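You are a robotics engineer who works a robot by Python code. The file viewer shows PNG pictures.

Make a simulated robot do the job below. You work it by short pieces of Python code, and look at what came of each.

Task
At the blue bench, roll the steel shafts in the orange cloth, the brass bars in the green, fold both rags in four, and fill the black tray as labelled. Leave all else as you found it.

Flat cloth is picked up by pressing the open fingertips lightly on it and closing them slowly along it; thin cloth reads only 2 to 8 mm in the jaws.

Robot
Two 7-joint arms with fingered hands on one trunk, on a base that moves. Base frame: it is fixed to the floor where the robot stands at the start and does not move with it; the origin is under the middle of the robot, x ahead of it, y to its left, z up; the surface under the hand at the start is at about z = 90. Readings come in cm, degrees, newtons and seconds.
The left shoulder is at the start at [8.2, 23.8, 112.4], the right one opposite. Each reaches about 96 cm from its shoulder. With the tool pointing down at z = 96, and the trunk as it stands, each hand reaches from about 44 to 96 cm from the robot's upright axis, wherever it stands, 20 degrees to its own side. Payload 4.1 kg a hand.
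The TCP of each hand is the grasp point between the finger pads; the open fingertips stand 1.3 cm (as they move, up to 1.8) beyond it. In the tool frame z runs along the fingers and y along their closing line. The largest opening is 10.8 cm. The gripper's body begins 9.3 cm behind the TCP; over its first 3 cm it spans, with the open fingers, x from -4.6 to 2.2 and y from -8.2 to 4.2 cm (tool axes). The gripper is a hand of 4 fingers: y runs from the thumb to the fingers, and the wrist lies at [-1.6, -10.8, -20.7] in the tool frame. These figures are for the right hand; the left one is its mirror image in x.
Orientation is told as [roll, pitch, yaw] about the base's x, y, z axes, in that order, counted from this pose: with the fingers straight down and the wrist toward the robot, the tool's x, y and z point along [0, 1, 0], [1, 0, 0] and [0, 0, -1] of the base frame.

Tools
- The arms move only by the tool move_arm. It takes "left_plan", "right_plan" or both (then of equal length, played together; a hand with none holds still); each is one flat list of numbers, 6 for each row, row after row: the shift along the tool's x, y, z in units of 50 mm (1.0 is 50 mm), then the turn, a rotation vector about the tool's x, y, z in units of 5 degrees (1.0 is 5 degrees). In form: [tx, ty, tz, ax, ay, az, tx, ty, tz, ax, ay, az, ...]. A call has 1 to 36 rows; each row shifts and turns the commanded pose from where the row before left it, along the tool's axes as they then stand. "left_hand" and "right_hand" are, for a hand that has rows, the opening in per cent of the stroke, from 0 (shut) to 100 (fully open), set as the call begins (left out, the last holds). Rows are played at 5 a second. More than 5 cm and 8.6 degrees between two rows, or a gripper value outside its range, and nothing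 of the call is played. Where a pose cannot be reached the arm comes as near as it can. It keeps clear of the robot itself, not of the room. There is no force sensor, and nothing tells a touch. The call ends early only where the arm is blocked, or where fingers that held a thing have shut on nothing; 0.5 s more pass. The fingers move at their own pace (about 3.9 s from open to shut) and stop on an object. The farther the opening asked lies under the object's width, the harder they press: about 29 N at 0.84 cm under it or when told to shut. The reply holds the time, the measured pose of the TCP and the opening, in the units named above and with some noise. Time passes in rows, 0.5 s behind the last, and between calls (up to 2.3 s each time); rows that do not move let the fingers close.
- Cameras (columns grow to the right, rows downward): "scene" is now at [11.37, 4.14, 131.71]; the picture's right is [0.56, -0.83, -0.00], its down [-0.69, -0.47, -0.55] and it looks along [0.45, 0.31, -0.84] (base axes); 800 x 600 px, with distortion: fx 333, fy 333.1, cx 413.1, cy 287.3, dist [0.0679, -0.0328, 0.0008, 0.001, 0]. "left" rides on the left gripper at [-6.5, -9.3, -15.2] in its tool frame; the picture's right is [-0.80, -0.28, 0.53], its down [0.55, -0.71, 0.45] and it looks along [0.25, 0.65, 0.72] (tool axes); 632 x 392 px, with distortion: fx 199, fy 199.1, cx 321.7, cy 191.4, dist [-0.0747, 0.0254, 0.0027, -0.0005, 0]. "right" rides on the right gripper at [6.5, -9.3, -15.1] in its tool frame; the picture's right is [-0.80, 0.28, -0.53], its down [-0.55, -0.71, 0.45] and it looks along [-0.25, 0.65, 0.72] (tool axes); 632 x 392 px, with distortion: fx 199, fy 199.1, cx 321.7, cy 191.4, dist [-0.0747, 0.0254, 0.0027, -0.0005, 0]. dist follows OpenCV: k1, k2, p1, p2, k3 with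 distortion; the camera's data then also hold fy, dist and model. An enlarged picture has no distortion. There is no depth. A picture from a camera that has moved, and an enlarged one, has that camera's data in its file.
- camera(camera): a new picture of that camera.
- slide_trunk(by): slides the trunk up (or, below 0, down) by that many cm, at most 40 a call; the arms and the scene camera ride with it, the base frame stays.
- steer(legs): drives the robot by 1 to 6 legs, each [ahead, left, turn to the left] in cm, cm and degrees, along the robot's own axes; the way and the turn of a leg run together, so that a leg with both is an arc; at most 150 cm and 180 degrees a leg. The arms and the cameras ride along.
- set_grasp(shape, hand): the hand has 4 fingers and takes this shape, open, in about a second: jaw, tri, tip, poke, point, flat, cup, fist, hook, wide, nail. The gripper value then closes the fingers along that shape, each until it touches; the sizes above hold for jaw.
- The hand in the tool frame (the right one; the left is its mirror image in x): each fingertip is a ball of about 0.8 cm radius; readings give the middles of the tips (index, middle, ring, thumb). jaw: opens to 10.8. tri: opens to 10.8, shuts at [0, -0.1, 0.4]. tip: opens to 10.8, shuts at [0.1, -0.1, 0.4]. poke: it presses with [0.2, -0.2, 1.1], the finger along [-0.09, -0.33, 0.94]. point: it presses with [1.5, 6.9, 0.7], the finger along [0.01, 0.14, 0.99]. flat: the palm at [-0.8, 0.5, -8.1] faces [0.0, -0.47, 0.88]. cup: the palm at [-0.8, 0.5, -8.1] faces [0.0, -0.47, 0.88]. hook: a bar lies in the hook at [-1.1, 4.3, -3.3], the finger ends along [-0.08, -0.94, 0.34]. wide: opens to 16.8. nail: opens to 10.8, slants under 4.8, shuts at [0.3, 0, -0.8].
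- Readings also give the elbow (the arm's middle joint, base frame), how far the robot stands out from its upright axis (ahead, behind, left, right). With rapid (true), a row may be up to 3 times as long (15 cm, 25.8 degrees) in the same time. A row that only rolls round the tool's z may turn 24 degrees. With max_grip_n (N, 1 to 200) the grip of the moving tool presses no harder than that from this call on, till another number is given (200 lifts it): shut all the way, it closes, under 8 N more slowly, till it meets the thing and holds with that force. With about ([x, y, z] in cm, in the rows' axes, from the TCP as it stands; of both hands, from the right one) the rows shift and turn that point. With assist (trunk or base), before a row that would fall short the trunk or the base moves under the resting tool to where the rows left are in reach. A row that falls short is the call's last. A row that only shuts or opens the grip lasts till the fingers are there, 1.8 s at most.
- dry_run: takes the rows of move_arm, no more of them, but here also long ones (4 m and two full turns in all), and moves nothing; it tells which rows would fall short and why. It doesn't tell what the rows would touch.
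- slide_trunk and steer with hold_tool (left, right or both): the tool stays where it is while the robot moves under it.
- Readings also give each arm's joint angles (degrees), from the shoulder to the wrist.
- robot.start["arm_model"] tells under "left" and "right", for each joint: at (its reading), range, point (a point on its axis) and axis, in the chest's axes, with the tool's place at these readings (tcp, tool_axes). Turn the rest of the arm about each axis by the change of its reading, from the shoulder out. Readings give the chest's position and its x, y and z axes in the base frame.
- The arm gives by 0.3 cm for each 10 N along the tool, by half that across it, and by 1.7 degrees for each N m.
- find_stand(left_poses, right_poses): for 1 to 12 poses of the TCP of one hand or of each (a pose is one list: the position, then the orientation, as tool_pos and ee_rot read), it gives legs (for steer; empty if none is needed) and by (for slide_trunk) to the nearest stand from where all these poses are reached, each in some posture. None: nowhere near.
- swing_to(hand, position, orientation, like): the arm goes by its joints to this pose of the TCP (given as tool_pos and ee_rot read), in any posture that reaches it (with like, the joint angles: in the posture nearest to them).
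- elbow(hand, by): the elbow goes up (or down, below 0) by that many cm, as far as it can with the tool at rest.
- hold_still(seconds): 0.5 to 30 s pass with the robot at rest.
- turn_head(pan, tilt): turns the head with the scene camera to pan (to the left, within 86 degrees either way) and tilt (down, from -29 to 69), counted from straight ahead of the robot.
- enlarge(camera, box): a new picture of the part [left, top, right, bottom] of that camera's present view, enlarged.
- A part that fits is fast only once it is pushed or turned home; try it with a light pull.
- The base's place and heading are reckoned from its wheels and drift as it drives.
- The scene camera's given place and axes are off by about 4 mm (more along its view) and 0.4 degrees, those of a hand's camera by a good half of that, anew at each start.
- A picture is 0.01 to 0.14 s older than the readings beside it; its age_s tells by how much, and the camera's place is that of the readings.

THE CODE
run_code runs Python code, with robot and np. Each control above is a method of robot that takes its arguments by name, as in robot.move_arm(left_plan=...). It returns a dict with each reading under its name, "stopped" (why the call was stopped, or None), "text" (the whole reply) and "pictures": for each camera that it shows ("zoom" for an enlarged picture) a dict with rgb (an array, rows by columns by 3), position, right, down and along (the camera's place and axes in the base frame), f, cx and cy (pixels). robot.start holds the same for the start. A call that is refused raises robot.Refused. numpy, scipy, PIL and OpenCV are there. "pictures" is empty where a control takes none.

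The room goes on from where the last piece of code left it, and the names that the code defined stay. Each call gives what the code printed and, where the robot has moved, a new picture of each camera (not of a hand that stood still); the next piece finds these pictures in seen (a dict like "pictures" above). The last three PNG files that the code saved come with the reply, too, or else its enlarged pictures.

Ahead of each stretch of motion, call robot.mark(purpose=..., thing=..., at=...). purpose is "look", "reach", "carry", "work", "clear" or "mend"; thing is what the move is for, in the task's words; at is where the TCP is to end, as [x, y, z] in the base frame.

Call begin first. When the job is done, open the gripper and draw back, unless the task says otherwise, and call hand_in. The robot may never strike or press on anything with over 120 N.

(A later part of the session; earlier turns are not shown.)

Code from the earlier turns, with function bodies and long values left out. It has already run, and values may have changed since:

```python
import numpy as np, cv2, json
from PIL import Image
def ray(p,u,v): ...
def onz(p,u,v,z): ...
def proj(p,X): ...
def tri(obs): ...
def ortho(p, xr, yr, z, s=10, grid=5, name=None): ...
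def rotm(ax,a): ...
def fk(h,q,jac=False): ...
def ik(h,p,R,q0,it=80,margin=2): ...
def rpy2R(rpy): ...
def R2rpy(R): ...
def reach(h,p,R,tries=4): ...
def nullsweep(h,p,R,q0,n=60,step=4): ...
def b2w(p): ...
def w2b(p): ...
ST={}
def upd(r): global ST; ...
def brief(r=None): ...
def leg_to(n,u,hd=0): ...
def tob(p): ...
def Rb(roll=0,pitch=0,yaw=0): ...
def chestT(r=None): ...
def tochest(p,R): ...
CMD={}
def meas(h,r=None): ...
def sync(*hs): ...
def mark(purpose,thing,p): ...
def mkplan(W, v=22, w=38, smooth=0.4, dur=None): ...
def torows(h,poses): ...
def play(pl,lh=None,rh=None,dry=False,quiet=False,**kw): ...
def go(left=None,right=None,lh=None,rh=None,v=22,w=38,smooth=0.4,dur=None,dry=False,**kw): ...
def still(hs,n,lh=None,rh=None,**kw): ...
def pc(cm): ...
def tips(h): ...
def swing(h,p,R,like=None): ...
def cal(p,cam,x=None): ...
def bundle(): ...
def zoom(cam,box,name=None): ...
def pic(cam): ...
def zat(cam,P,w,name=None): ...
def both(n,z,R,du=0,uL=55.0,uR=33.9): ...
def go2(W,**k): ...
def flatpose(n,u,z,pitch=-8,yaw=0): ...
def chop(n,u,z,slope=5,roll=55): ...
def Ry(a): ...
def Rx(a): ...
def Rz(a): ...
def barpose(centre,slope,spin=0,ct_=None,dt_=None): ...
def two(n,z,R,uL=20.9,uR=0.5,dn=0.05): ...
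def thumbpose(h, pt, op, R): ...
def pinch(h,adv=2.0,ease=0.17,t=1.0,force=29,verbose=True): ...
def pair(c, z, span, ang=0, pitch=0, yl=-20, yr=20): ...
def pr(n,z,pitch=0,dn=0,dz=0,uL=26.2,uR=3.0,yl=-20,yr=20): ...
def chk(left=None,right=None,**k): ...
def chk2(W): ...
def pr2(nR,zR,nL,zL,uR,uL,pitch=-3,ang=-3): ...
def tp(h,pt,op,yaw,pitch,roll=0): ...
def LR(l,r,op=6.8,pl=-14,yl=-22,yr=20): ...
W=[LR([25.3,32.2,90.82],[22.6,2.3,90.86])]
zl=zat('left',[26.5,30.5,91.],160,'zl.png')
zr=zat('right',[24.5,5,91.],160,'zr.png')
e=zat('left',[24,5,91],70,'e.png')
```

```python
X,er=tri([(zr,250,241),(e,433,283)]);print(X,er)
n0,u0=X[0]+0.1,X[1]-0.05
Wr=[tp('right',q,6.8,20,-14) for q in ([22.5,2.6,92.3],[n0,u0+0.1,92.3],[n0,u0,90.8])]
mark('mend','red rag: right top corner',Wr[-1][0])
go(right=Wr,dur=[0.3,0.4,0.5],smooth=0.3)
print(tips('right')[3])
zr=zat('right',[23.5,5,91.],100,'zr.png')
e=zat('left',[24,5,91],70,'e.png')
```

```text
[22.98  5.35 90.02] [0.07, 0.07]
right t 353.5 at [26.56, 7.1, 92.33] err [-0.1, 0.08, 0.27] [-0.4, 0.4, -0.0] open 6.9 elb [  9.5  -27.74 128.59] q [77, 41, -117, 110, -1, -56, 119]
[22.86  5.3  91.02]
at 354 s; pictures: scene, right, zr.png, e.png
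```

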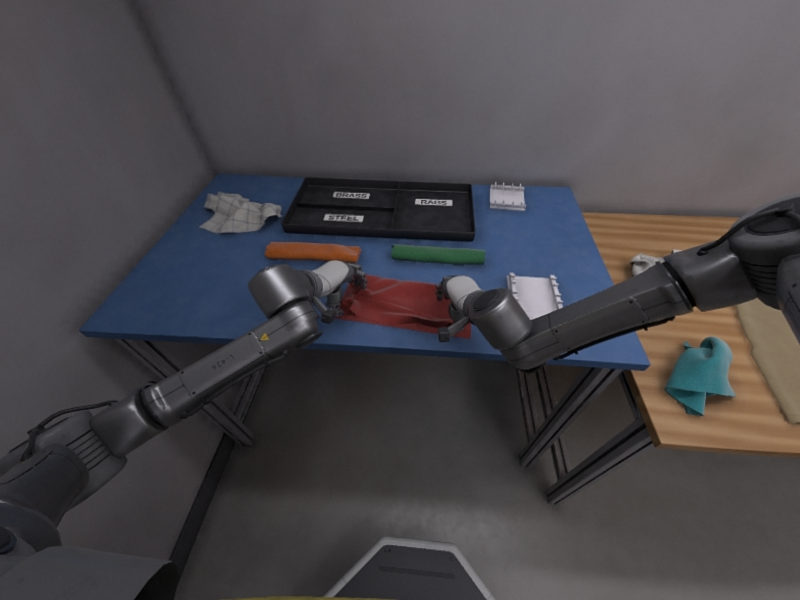

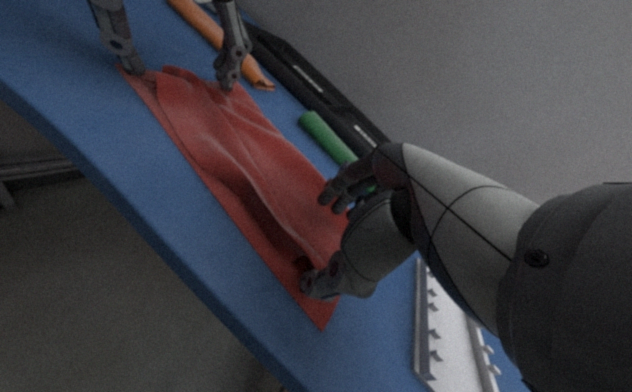

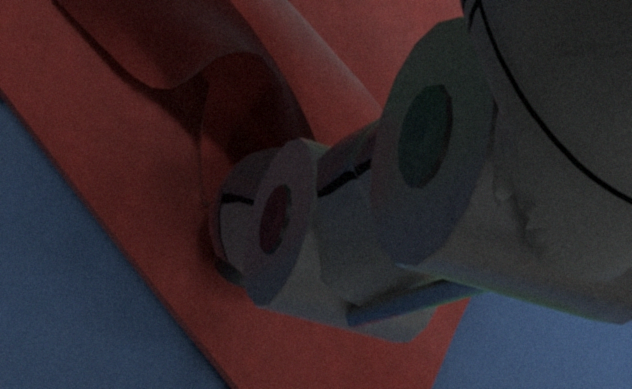

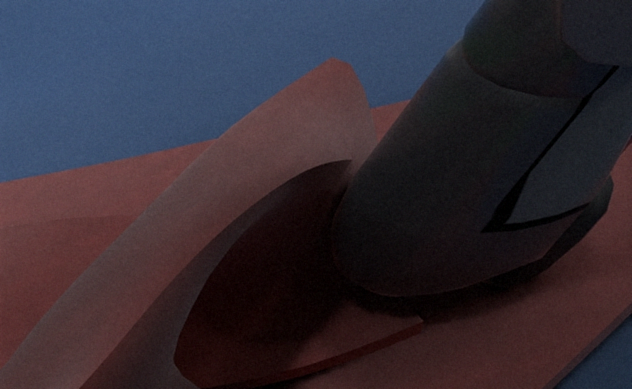

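```python
t=tips('right')[3]
print(proj(e,t),proj(e,t-[0,0,0.8]),proj(zr,t),proj(zr,t-[0,0,0.8]))
print(onz(e,421,318,90.2),onz(e,421,318,90.0))
im=e['rgb'].copy();im2=zr['rgb'].copy()
for I,P in((im,e),(im2,zr)):
    I[:]=np.clip(I.astype(float)*2.2,0,255)
    for q,col in((t,(0,255,0)),(t-[0,0,0.8],(255,255,0))):
        uv=proj(P,q)[0];cv2.circle(I,tuple(int(v) for v in uv),3,col,-1)
    uv=proj(P,t)[0];rr=0.8/np.linalg.norm(t-P['position'])*P['f'];cv2.circle(I,tuple(int(v) for v in uv),int(rr),(0,255,0),1)
Image.fromarray(np.vstack([im,im2])).save('e.png')
```

```text
[[477.73 180.13]] [[467.84 261.03]] [[281.73 205.84]] [[249.44 226.42]]
[22.85  6.1  90.2 ] [22.96  5.78 90.  ]
at 354 s; pictures: e.png
```

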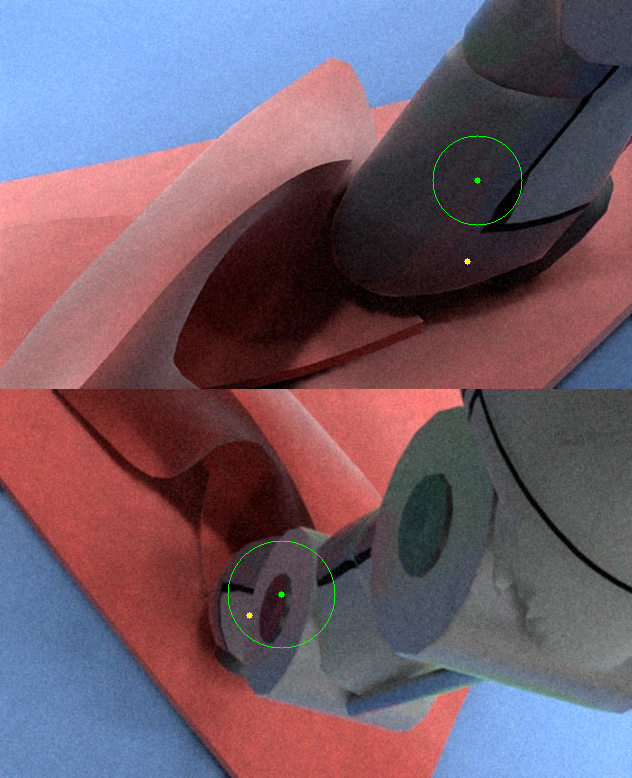

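```python
print(onz(zr,208,212,90.1))
Wr=[tp('right',q,6.8,20,-14) for q in ([22.95,5.35,91.9],[23.25,6.15,91.9],[23.25,6.1,90.8])]
go(right=Wr,dur=[0.25,0.25,0.4],smooth=0.2)
print(tips('right')[3])
e=zat('left',[24,5,91],70,'e.png')
Wr=[tp('right',[22.2,2.3,90.8],6.8,20,-14)]
go(right=Wr,dur=[1.3],smooth=0.2)
print(tips('right')[3])
zr=zat('right',[23.5,4,91.],160,'zr.png')
z=zat('scene',[28,18,91],170,'z.png')
```

```text
[22.63  5.86 90.1 ]
right t 355.2 at [26.74, 7.87, 92.34] err [-0.08, 0.05, 0.28] [-0.2, 0.2, -0.0] open 6.83 elb [  9.83 -27.01 128.6 ] q [78, 40, -117, 109, 0, -56, 119]
[23.06  6.07 91.02]
right t 357.3 at [25.73, 4.27, 92.33] err [-0.04, 0.25, 0.27] [-0.1, 0.3, -0.2] open 6.94 elb [  8.37 -30.32 128.9 ] q [76, 45, -118, 113, -4, -55, 119]
[22.04  2.48 91.01]
at 357 s; pictures: scene, right, e.png, zr.png, z.png
```

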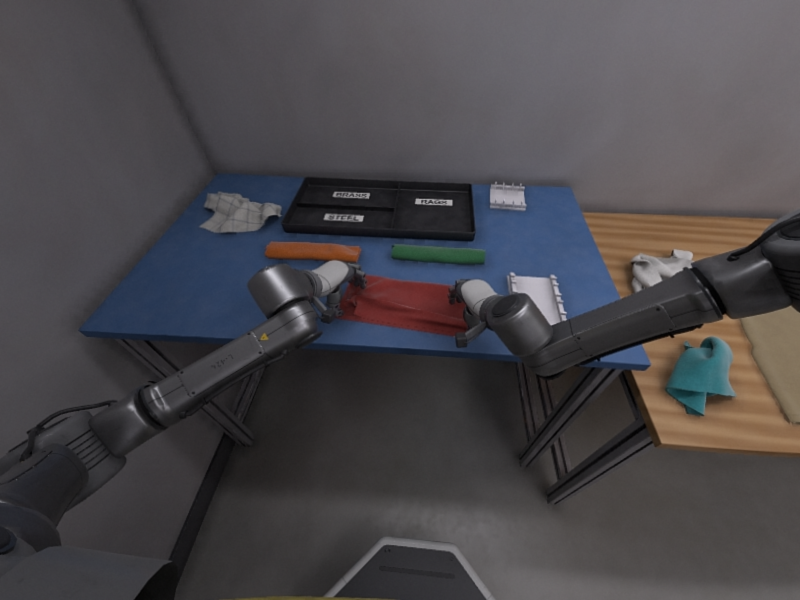

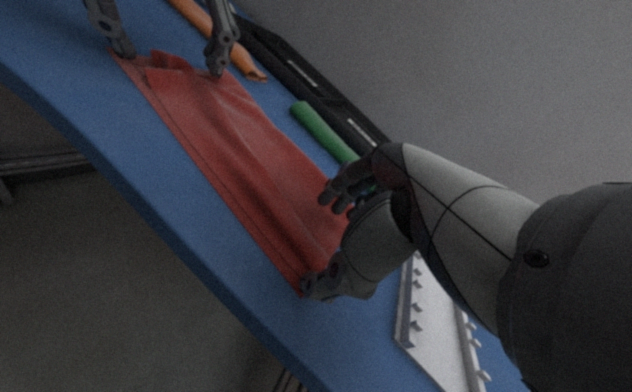

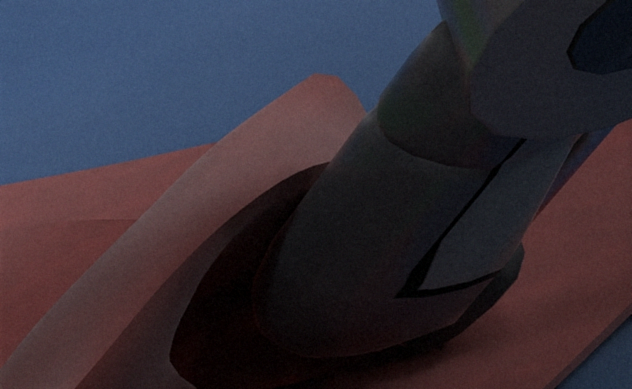

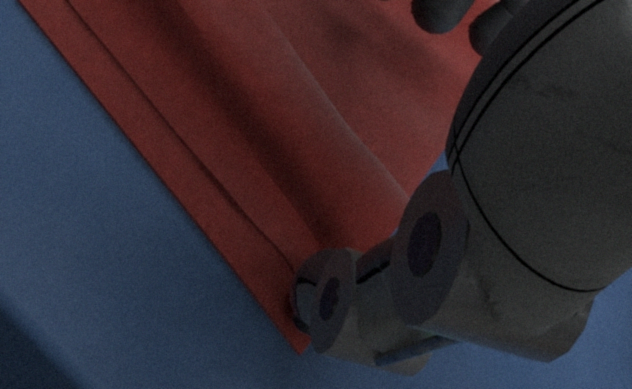

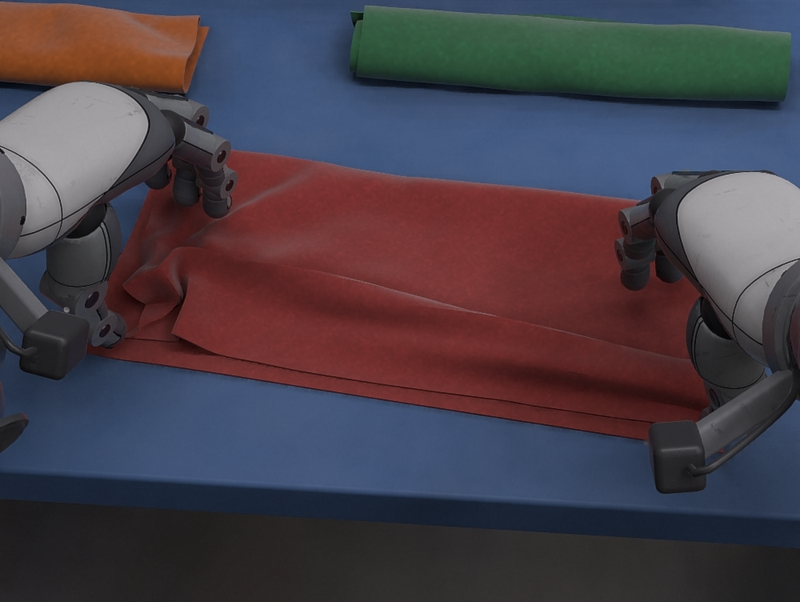

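```python
tl=[24.95,32.9,90.78];tr=[22.2,2.3,90.78]
D0=(tp('left',tl,6.8,-22,-11),tp('right',tr,6.8,20,-11))
tl[2]=tr[2]=90.72
D=(tp('left',tl,6.8,-22,-1.8),tp('right',tr,6.8,20,-1.8))
E=(tp('left',tl,10.2,-16,-1.3),tp('right',tr,10.2,11,-1.3))
chk2([D0,D,E])
mark('work','red rag: smooth the top layer',E[0][0])
go2([D0,D],dur=[0.5,0.6],smooth=0.2)
print(tips('left'),tips('right'))
z=zat('scene',[28,18,91],170,'z.png')
```

```text
left t 359.1 at [28.69, 30.79, 91.38] err [0.06, -0.2, 0.26] [-0.1, -0.2, -0.1] open 6.9 elb [ -8.46  57.3  107.5 ] q [27, 43, -42, 110, 29, -64, 34]
right t 359.1 at [25.92, 4.27, 91.44] err [-0.02, 0.19, 0.32] [0.0, 0.2, -0.2] open 7.07 elb [ 10.   -27.48 132.8 ] q [84, 42, -121, 111, 14, -46, 114]
[[32.26 28.43 91.11]
 [32.94 30.2  91.15]
 [33.58 31.84 91.51]
 [24.93 32.72 90.92]] [[29.61  6.48 91.08]
 [30.24  4.72 91.1 ]
 [30.8   3.03 91.49]
 [22.02  2.34 90.99]]
at 359 s; pictures: scene, right, left, z.png
```

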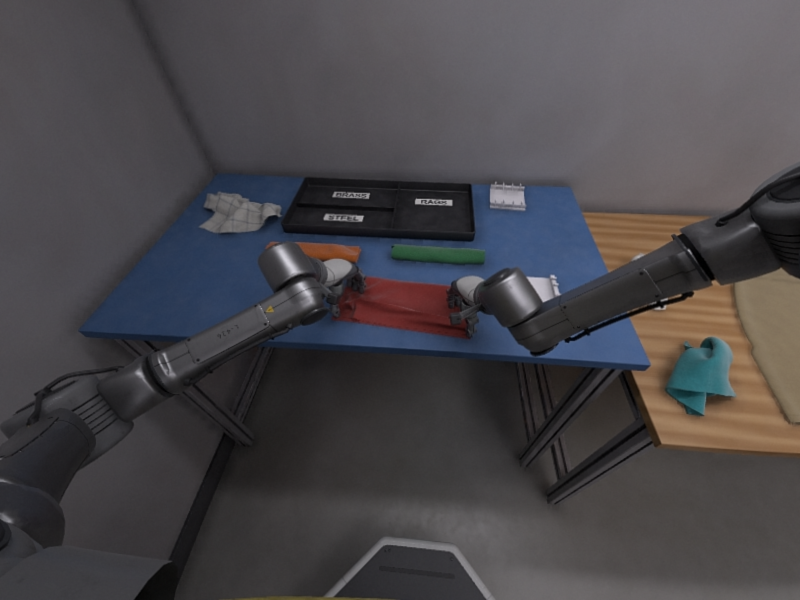

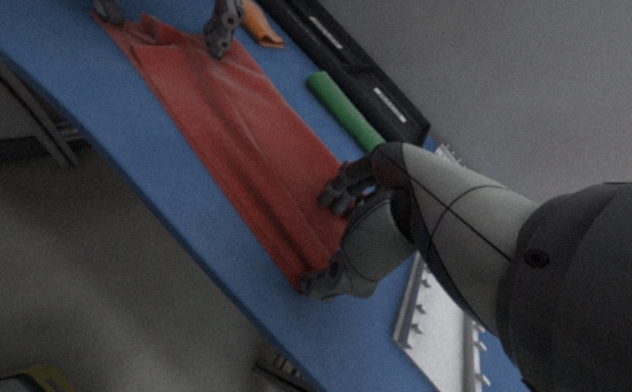

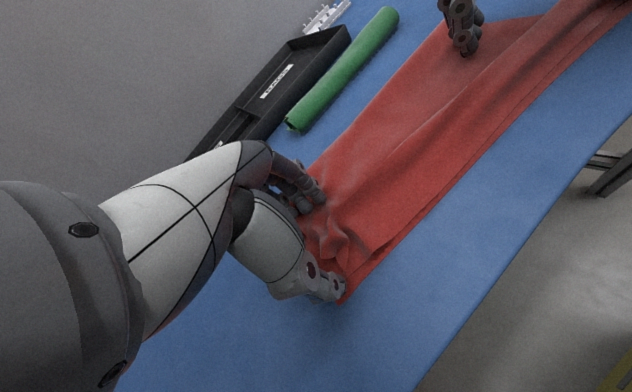

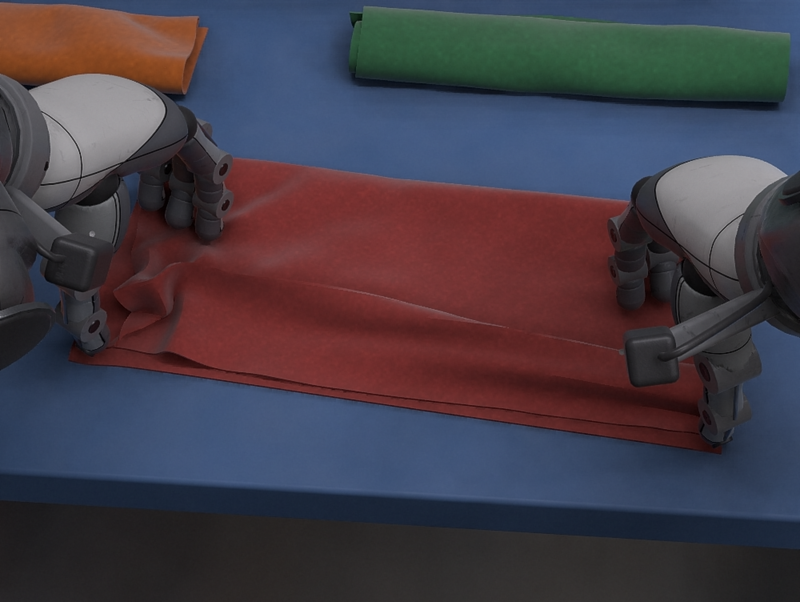

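```python
tl[2]=tr[2]=90.76
D=(tp('left',tl,6.8,-22,0.3),tp('right',tr,6.8,20,0.3))
E=(tp('left',tl,10.2,-16,0.1),tp('right',tr,10.2,11,0.1))
go2([D],dur=[0.2],smooth=0.0)
print(tips('left'),tips('right'))
go2([E],lh=pc(10.2),rh=pc(10.2),dur=[1.2],smooth=0.1)
print(tips('left'),tips('right'))
z=zat('scene',[28,18,91],170,'z.png')
```

```text
left t 359.9 at [28.69, 30.93, 91.33] err [0.05, -0.05, 0.32] [-0.3, -0.3, 0.0] open 5.1 elb [ -7.86  57.21 107.9 ] q [28, 43, -42, 109, 31, -65, 34]
right t 359.9 at [25.93, 4.26, 91.36] err [-0.03, 0.17, 0.35] [0.0, -0.3, 0.0] open 6.87 elb [ 10.15 -27.   133.3 ] q [85, 42, -122, 110, 17, -45, 112]
[[31.51 28.95 90.95]
 [32.41 30.47 90.96]
 [32.76 32.21 91.32]
 [26.21 32.12 91.18]] [[29.5   6.49 90.9 ]
 [30.17  4.73 91.01]
 [30.72  3.17 91.31]
 [22.1   2.42 91.06]]
left t 362.0 at [30.48, 30.61, 91.39] err [0.09, -0.05, 0.37] [-0.3, -0.5, -0.2] open 10.13 elb [ -6.82  55.52 107.1 ] q [29, 40, -42, 106, 27, -68, 38]
right t 362.0 at [27.8, 4.25, 91.27] err [-0.0, 0.19, 0.25] [-0.0, -0.3, 0.4] open 10.17 elb [ 10.64 -25.79 132.7 ] q [84, 40, -120, 108, 22, -50, 116]
[[35.07 28.31 90.71]
 [35.83 30.07 91.  ]
 [36.29 31.76 91.43]
 [26.59 32.28 90.83]] [[33.24  6.19 90.86]
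 [34.06  4.49 90.82]
 [34.16  2.77 91.28]
 [22.21  2.4  90.86]]
at 363 s; pictures: scene, right, left, z.png
```

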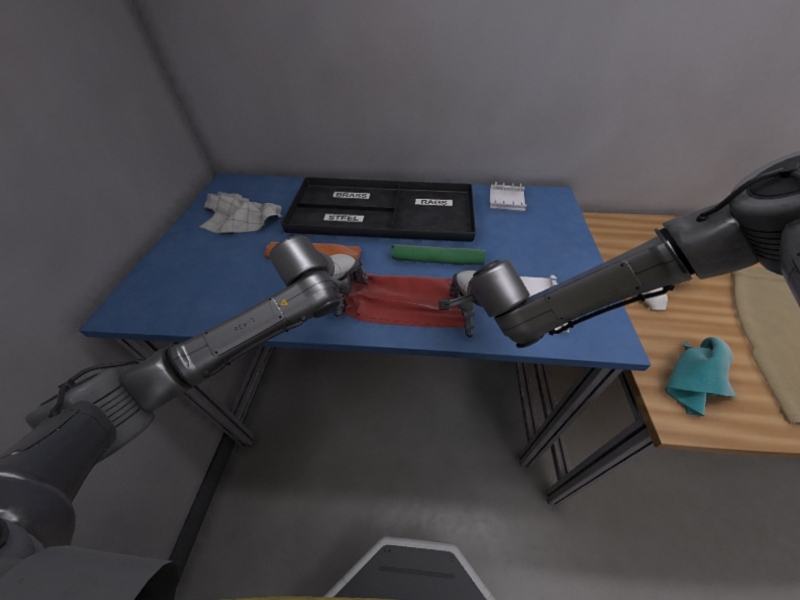

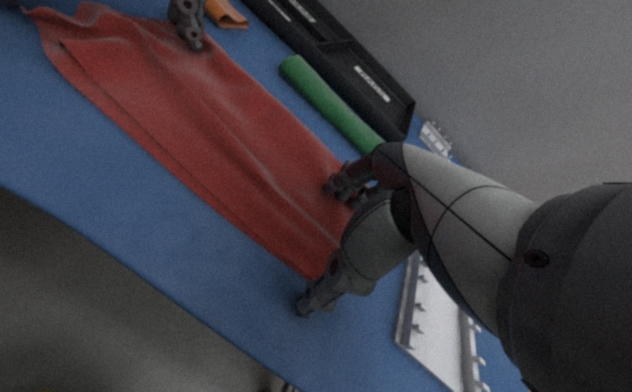

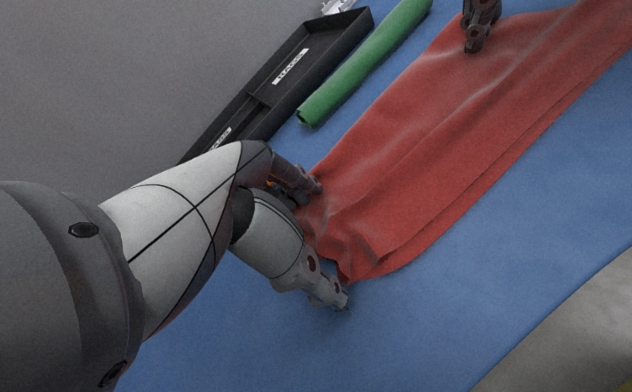

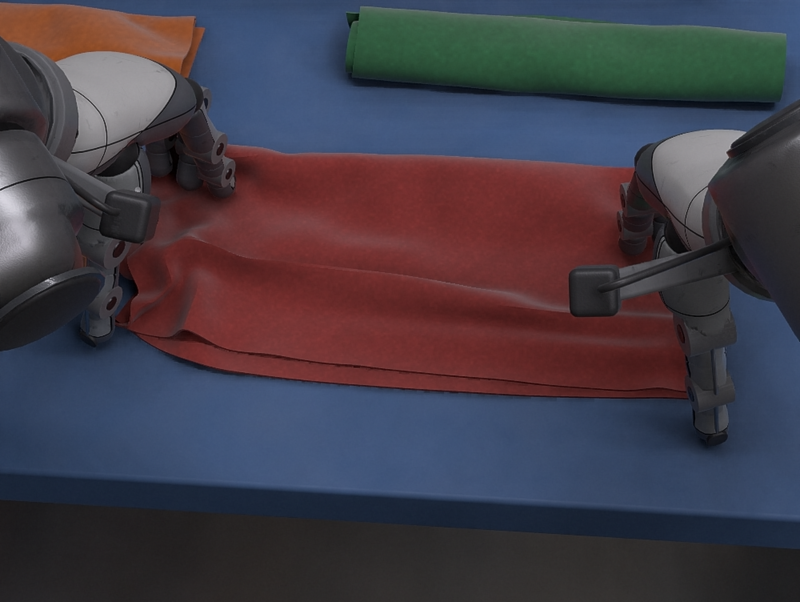

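```python
La=(CMD['left'][0]+[0,3,8],Rz(-35)@Ry(-5)@Rb());Ra=(CMD['right'][0]+[0,-3,8],Rz(30)@Ry(-5)@Rb())
W=[((CMD['left'][0]+[0,0,2.5],None),(CMD['right'][0]+[0,0,2.5],None)),(La,Ra)]
chk2(W)
mark('clear','red rag',La[0])
go2(W,v=14,lh=pc(6),rh=pc(6)) if False else go2(W,v=14)
zl=zat('left',[30,29,91],160,'zl.png')
z=zat('scene',[30,18,91],170,'z.png')
ortho(z,(18,46),(-2,38),90.4,s=25,grid=2,name='o.png')
```

```text
left t 364.1 at [30.37, 33.67, 99.04] err [-0.01, 0.0, 0.02] [-0.0, -0.2, -0.1] open 10.47 elb [ -7.2   61.62 113.4 ] q [32, 52, -37, 113, 49, -59, 18]
right t 364.1 at [27.78, 1.16, 99.02] err [-0.02, 0.1, 0.0] [-0.2, -0.2, 0.1] open 10.1 elb [  7.17 -32.46 138.4 ] q [90, 53, -121, 115, 12, -35, 104]
at 364 s; pictures: scene, right, left, zl.png, z.png, o.png
```

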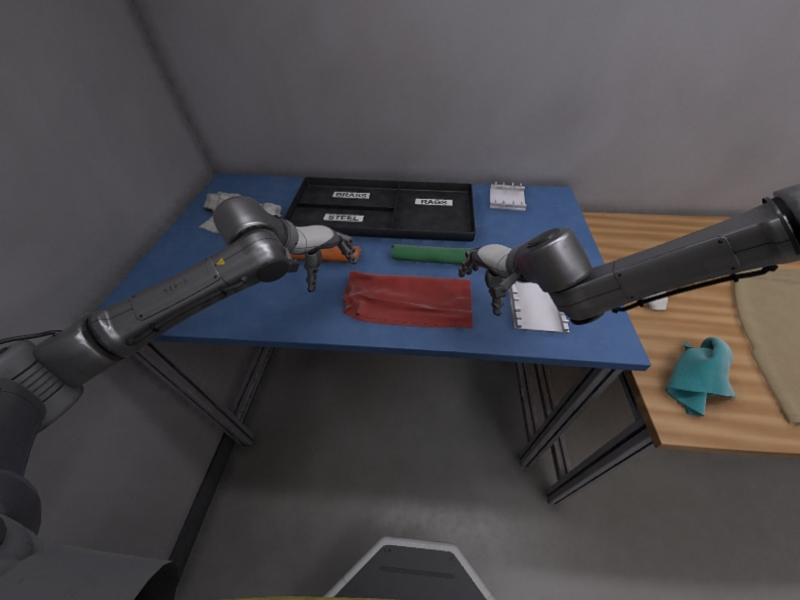

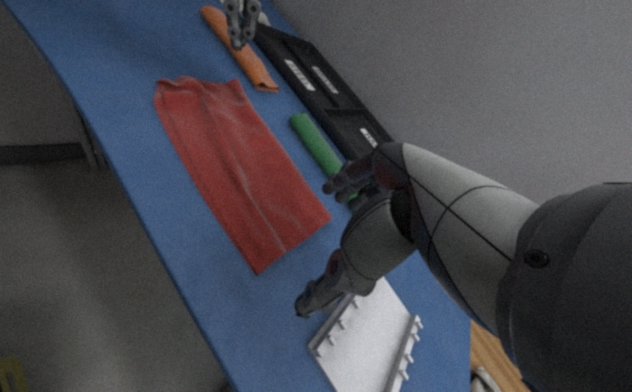

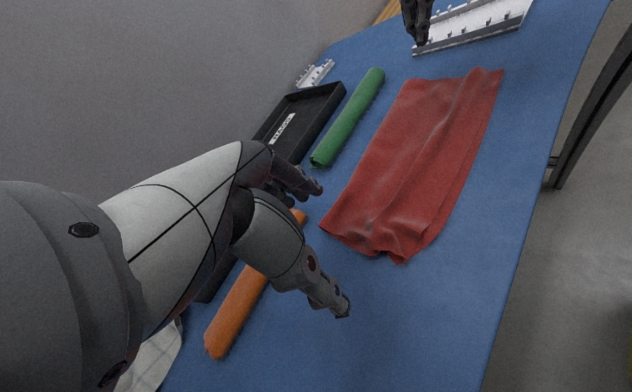

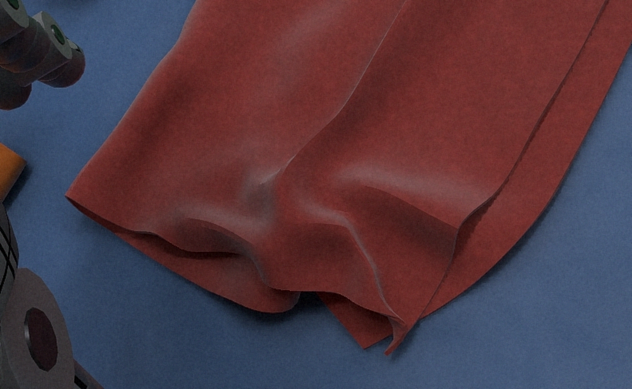

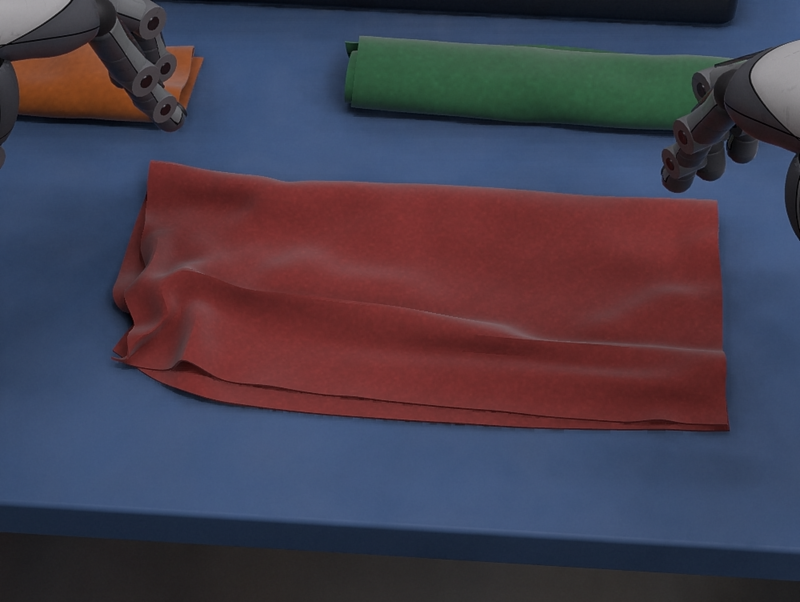

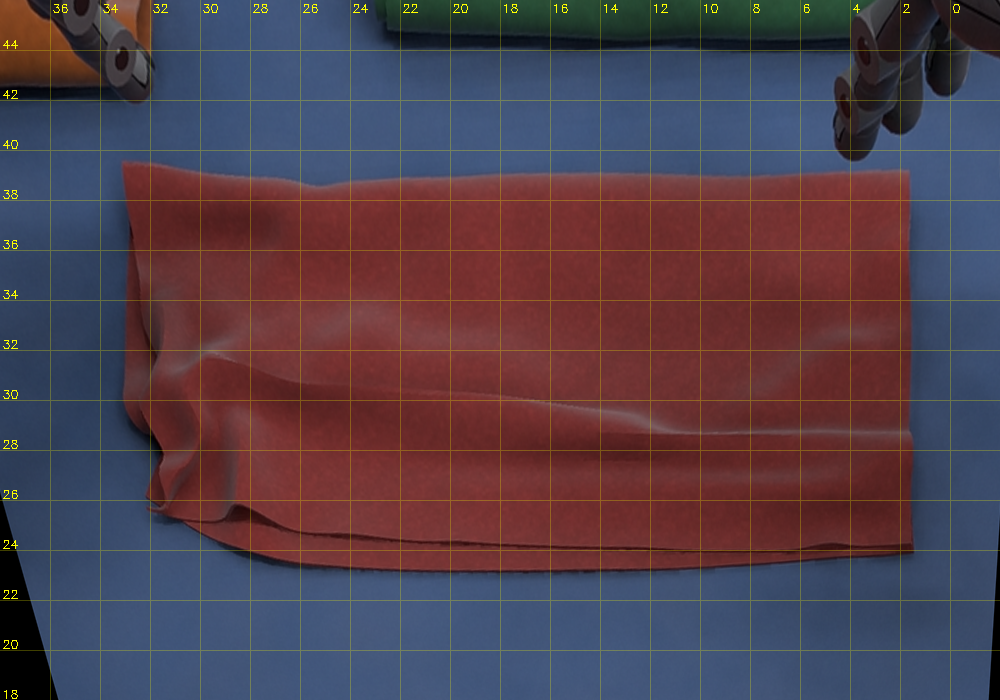

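```python
def hp(h,n,u,z,pitch=-2,yaw=None,lean=0):
    if yaw is None: yaw=-90 if h=='left' else 90
    return np.array([n,u,z],float),Rx(lean)@Rz(yaw)@Ry(pitch)@Rb()
def two(u,z,nL=36.8,nR=25.4,lean=0): return hp('left',nL,u,z,lean=lean),hp('right',nR,u,z,lean=lean)
W=[two(17.3,96),two(17.3,91.2),two(14,99),two(4,108),two(8,104),two(21,92.2,lean=-20)]
for k in range(1,len(W)+1):
    try: chk2(W[:k]);print(k,'ok')
    except RuntimeError: break
print(robot.start['arm_model']['left']['range'],robot.start['arm_model']['right']['range'])
```

```text
1 ok
2 ok
3 ok
4 ok
5 ok
6 ok
[[-66.0, 170.0], [-23.0, 147.0], [-147.0, 147.0], [2.0, 144.0], [-164.0, 164.0], [-115.0, 115.0], [-172.0, 172.0]] [[-66.0, 170.0], [-23.0, 147.0], [-147.0, 147.0], [2.0, 144.0], [-164.0, 164.0], [-115.0, 115.0], [-172.0, 172.0]]
at 364 s; pictures: scene
```

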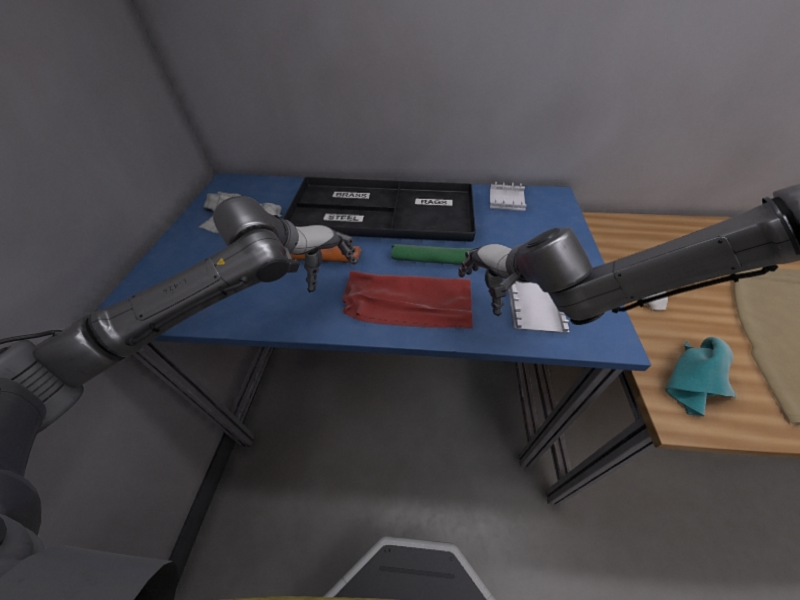

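```python
W=[(hp('left',36,22,97.5,yaw=-78),hp('right',25.4,13,97.5,yaw=78)),two(17.3,93.6)]
chk2(W)
mark('reach','red rag: middle line',W[-1][0][0])
go2(W,lh=pc(3.6),rh=pc(3.6),dur=[1.6,0.8])
print(tips('left'),tips('right'))
zl=zat('left',[36,17,91],200,'zl.png')
zr=zat('right',[25,17,91],200,'zr.png')
z=zat('scene',[30,18,91],170,'z.png')
```

```text
left t 367.4 at [36.76, 17.22, 93.57] err [-0.04, -0.08, -0.03] [-0.1, 0.0, -0.1] open 3.57 elb [  7.46  44.62 117.2 ] q [58, 29, -49, 68, 91, -68, -54]
right t 367.4 at [25.32, 17.42, 93.56] err [-0.08, 0.12, -0.04] [-0.1, 0.2, 0.1] open 3.67 elb [ 12.64 -16.78 135.4 ] q [92, 27, -127, 83, 8, 17, 78]
[[35.95 14.65 93.22]
 [37.78 14.57 93.21]
 [39.47 14.62 93.61]
 [36.91 19.8  93.2 ]] [[24.49 19.97 93.27]
 [26.37 19.96 93.25]
 [27.94 20.03 93.6 ]
 [25.48 14.83 93.18]]
at 367 s; pictures: scene, right, left, zl.png, zr.png, z.png
```

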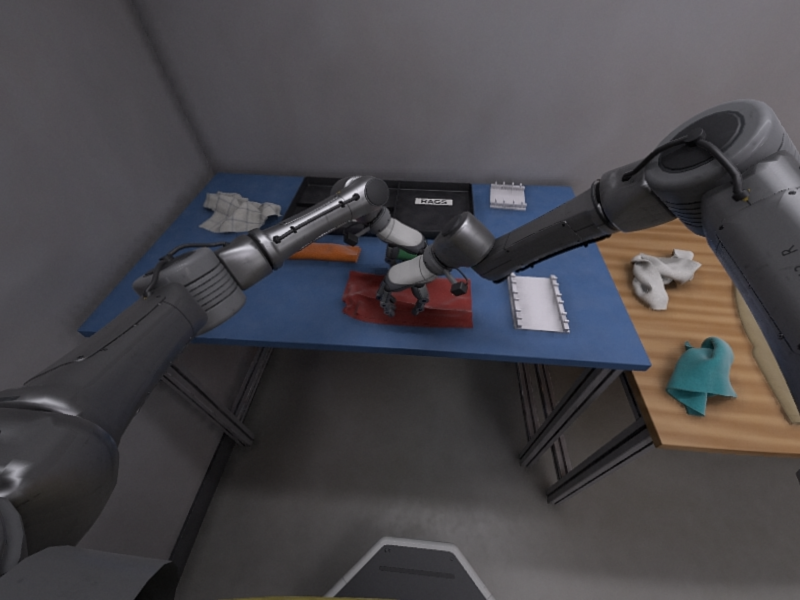

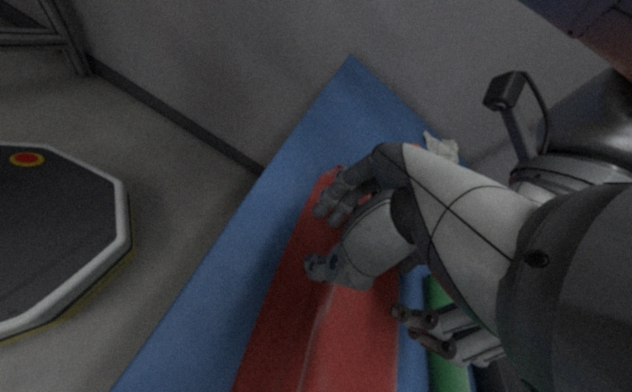

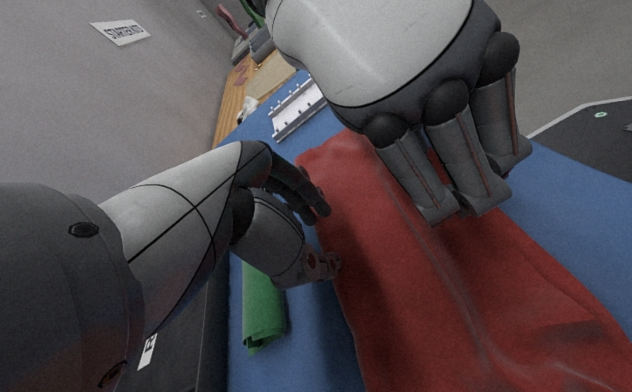

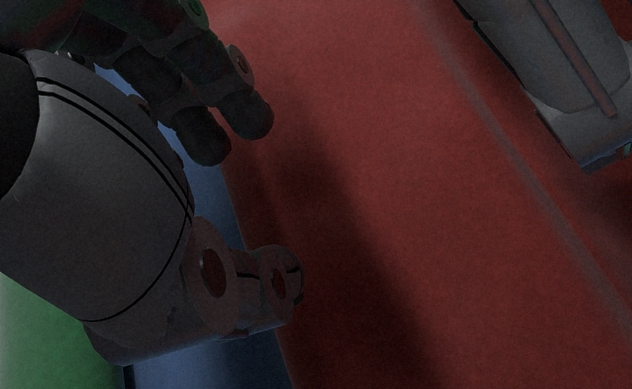

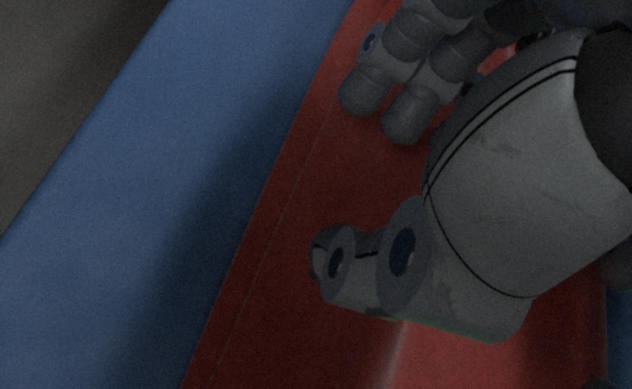

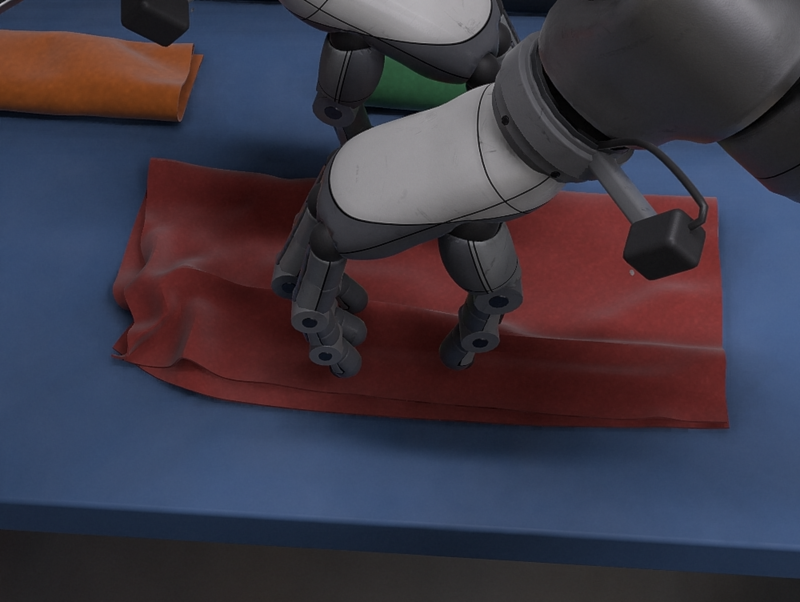

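```python
mark('reach','red rag: middle line',two(17.3,91.15)[0][0])
go2([two(17.3,91.15)],dur=[0.7],smooth=0.3)
print(tips('left'),tips('right'))
go2([two(17.3,91.15),two(17.3,91.32),two(17.3,91.32)],dur=[1.0,0.3,0.7],smooth=0.2,lh=0,rh=0,max_grip_n=29)
print(ST['left_fingertips'],ST['right_fingertips'])
zl=zat('left',[36,17,91],200,'zl.png')
zr=zat('right',[25,17,91],200,'zr.png')
z=zat('scene',[30,18,91],170,'z.png')
```

```text
left t 368.8 at [36.84, 17.27, 91.41] err [0.04, -0.03, 0.26] [0.2, -0.2, -0.1] open 3.6 elb [  7.38  43.7  116.4 ] q [57, 27, -50, 65, 90, -67, -56]
right t 368.8 at [25.37, 17.43, 91.43] err [-0.03, 0.13, 0.28] [-0.3, 0.1, 0.1] open 3.71 elb [ 12.79 -16.3  133.5 ] q [90, 26, -127, 80, 8, 17, 77]
[[36.03 14.7  91.05]
 [37.86 14.62 91.04]
 [39.54 14.67 91.44]
 [36.99 19.85 91.05]] [[24.53 19.98 91.13]
 [26.41 19.96 91.11]
 [27.98 20.03 91.46]
 [25.53 14.84 91.06]]
left t 373.3 at [36.79, 17.35, 91.33] err [-0.01, 0.05, 0.01] [-0.0, -0.1, -0.1] open 0.0 elb [  7.22  43.86 116.3 ] q [57, 27, -49, 65, 90, -67, -56]
right t 373.3 at [25.34, 17.43, 91.44] err [-0.06, 0.13, 0.12] [-0.1, 0.1, 0.1] open 0.0 elb [ 12.73 -16.49 133.4 ] q [90, 26, -127, 81, 8, 17, 77]
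[[-0.89, 0.12, 0.4], [1.04, -0.17, 0.25], [2.74, 0.01, 0.0], [-0.11, -1.12, 0.18]] [[0.88, -0.07, 0.32], [-0.89, -0.01, 0.38], [-2.67, 0.03, -0.01], [0.02, -1.0, 0.15]]
at 373 s; pictures: scene, right, left, zl.png, zr.png, z.png
```

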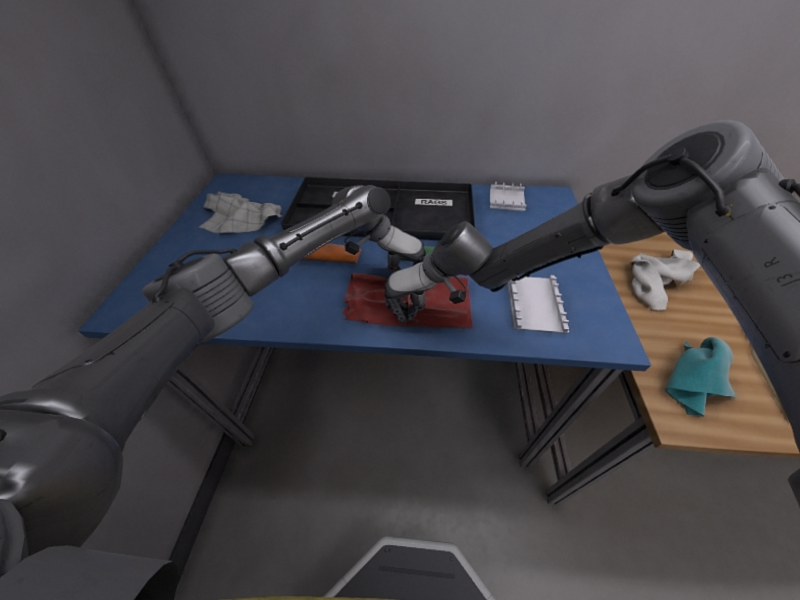

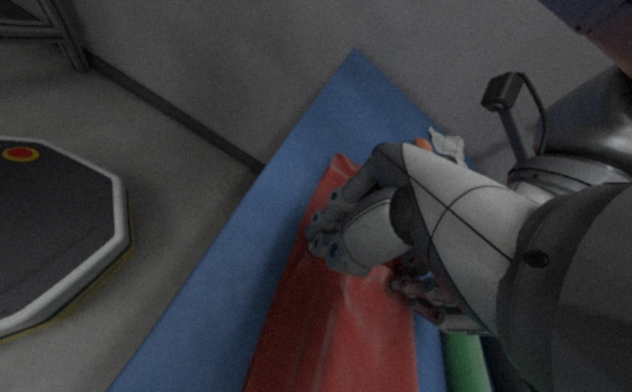

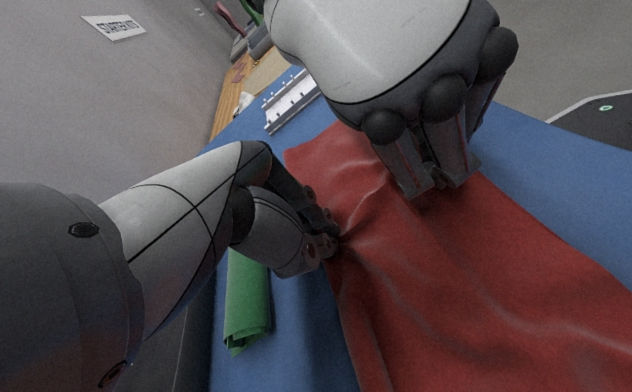

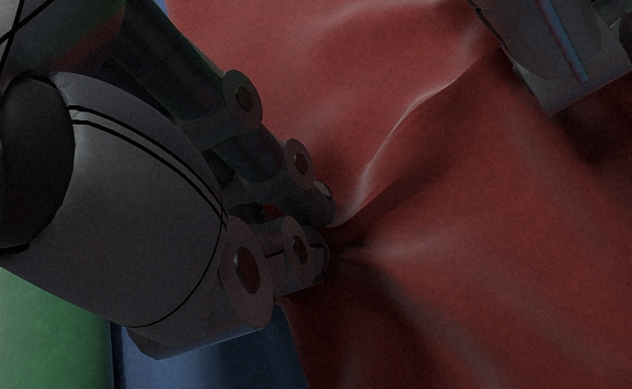

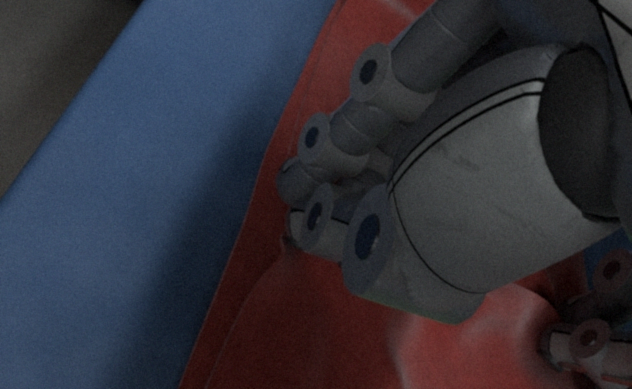

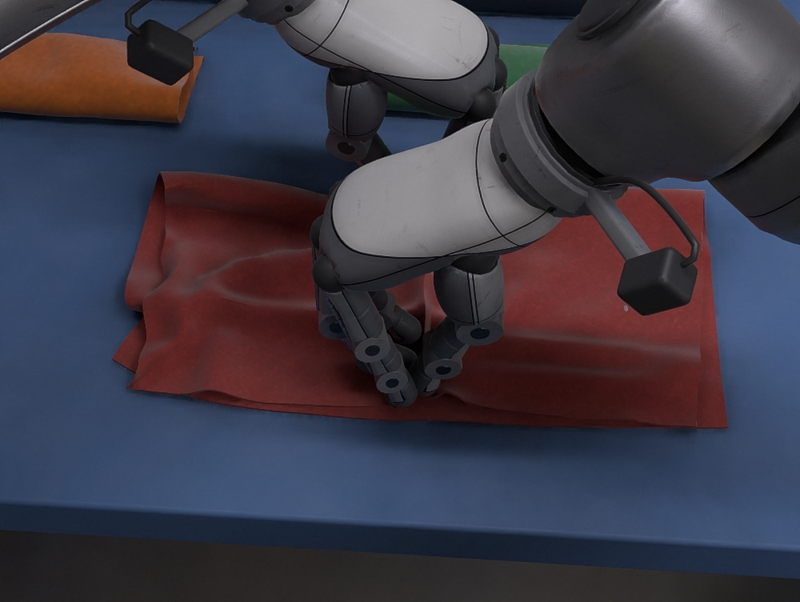

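```python
im=np.clip(zr['rgb'].astype(float)*2.0,0,255).astype(np.uint8);Image.fromarray(im).save('zr.png')
for pt in [(300,80),(252,200),(205,325),(180,388)]: print('bottom',onz(zr,*pt,90.15))
for pt in [(282,255),(240,305),(212,385)]: print('top',onz(zr,*pt,90.4))
zz=zat('scene',[25,17,90.5],70,'z.png')
o=ortho(zz,(20,32),(6,28),90.2,s=45,grid=1,name='o.png')
```

```text
bottom [23.42 21.09 90.15]
bottom [23.5  16.13 90.15]
bottom [23.63 12.39 90.15]
bottom [23.66 10.86 90.15]
top [24.9  14.97 90.4 ]
top [24.24 13.17 90.4 ]
top [24.31 11.16 90.4 ]
at 373 s; pictures: zr.png, z.png, o.png
```

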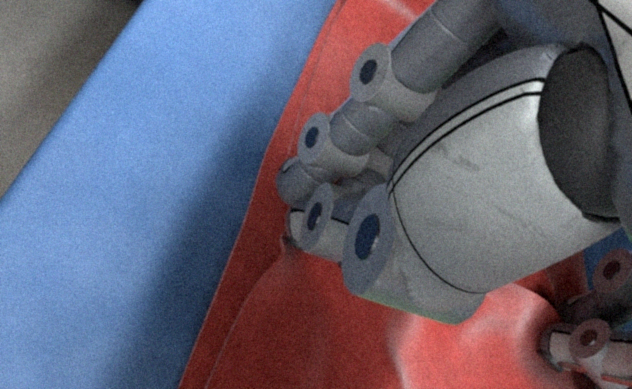

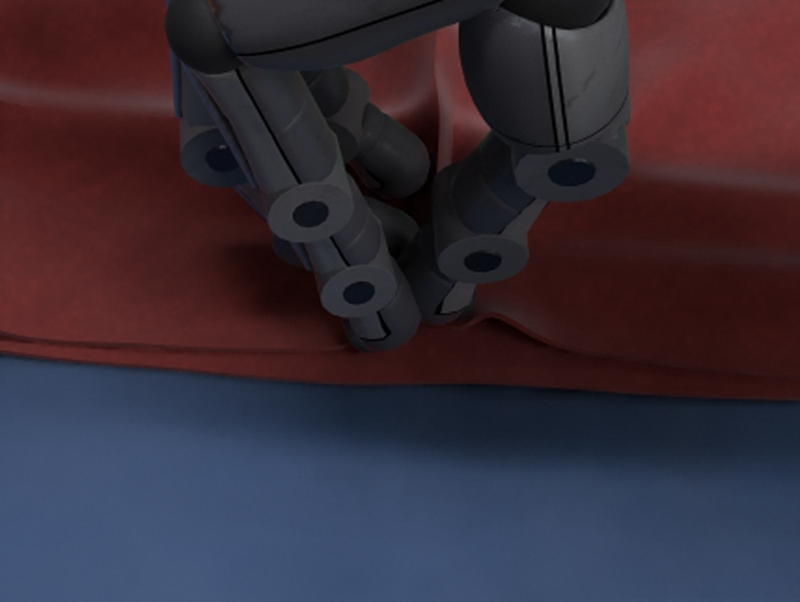

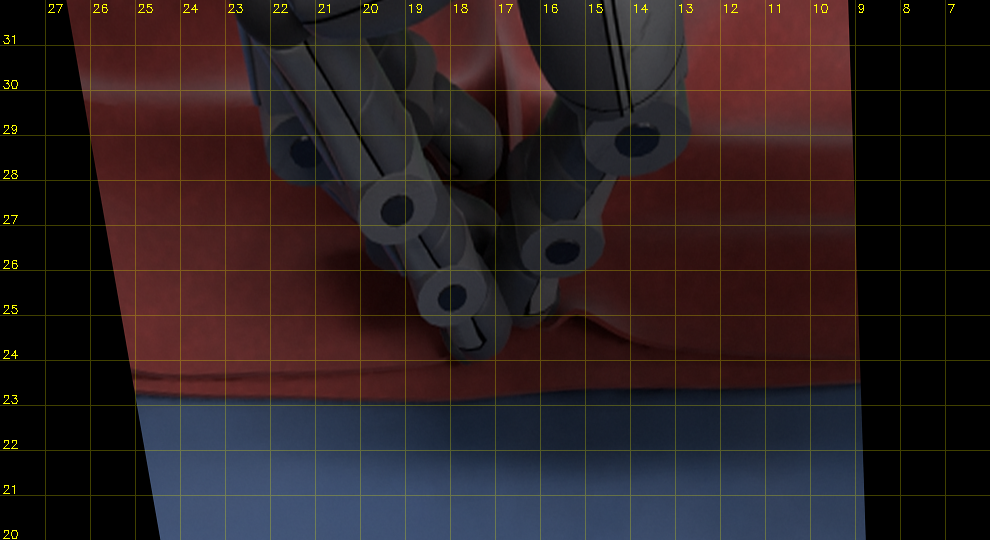

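```python
mark('mend','red rag: take the lower layer',hp('right',24.6,17.3,92.2)[0])
go(right=[hp('right',25.5,17.3,91.8),hp('right',26.9,17.3,91.7)],dur=[0.25,0.5],smooth=0.2)
go(right=[hp('right',26.9,17.3,91.9),hp('right',26.5,17.3,92.9,yaw=87),hp('right',24.55,17.3,92.5,yaw=79)],dur=[0.6,0.4,0.5],smooth=0.2,rh=pc(3.6))
print(tips('right'))
zr=zat('right',[24.5,17,90.5],160)
im=np.clip(zr['rgb'].astype(float)*2.0,0,255).astype(np.uint8);Image.fromarray(im).save('zr.png')
zz=zat('scene',[26,17,90.5],80,'z.png')
o=ortho(zz,(20,32),(6,28),90.2,s=45,grid=1,name='o.png')
```

```text
right t 374.8 at [26.83, 17.46, 91.67] err [-0.07, 0.16, -0.03] [-0.1, 0.2, 0.0] open 0.0 elb [ 12.82 -15.89 133.4 ] q [90, 25, -127, 77, 9, 20, 77]
right t 378.0 at [24.52, 17.4, 92.45] err [-0.03, 0.1, -0.05] [-0.1, 0.3, 0.0] open 3.6 elb [ 12.57 -18.01 134.6 ] q [91, 29, -125, 89, 10, 4, 83]
[[24.3  20.1  92.12]
 [25.96 19.79 92.21]
 [27.56 19.46 92.53]
 [24.26 14.87 92.08]]
at 378 s; pictures: scene, right, zr.png, z.png, o.png
```

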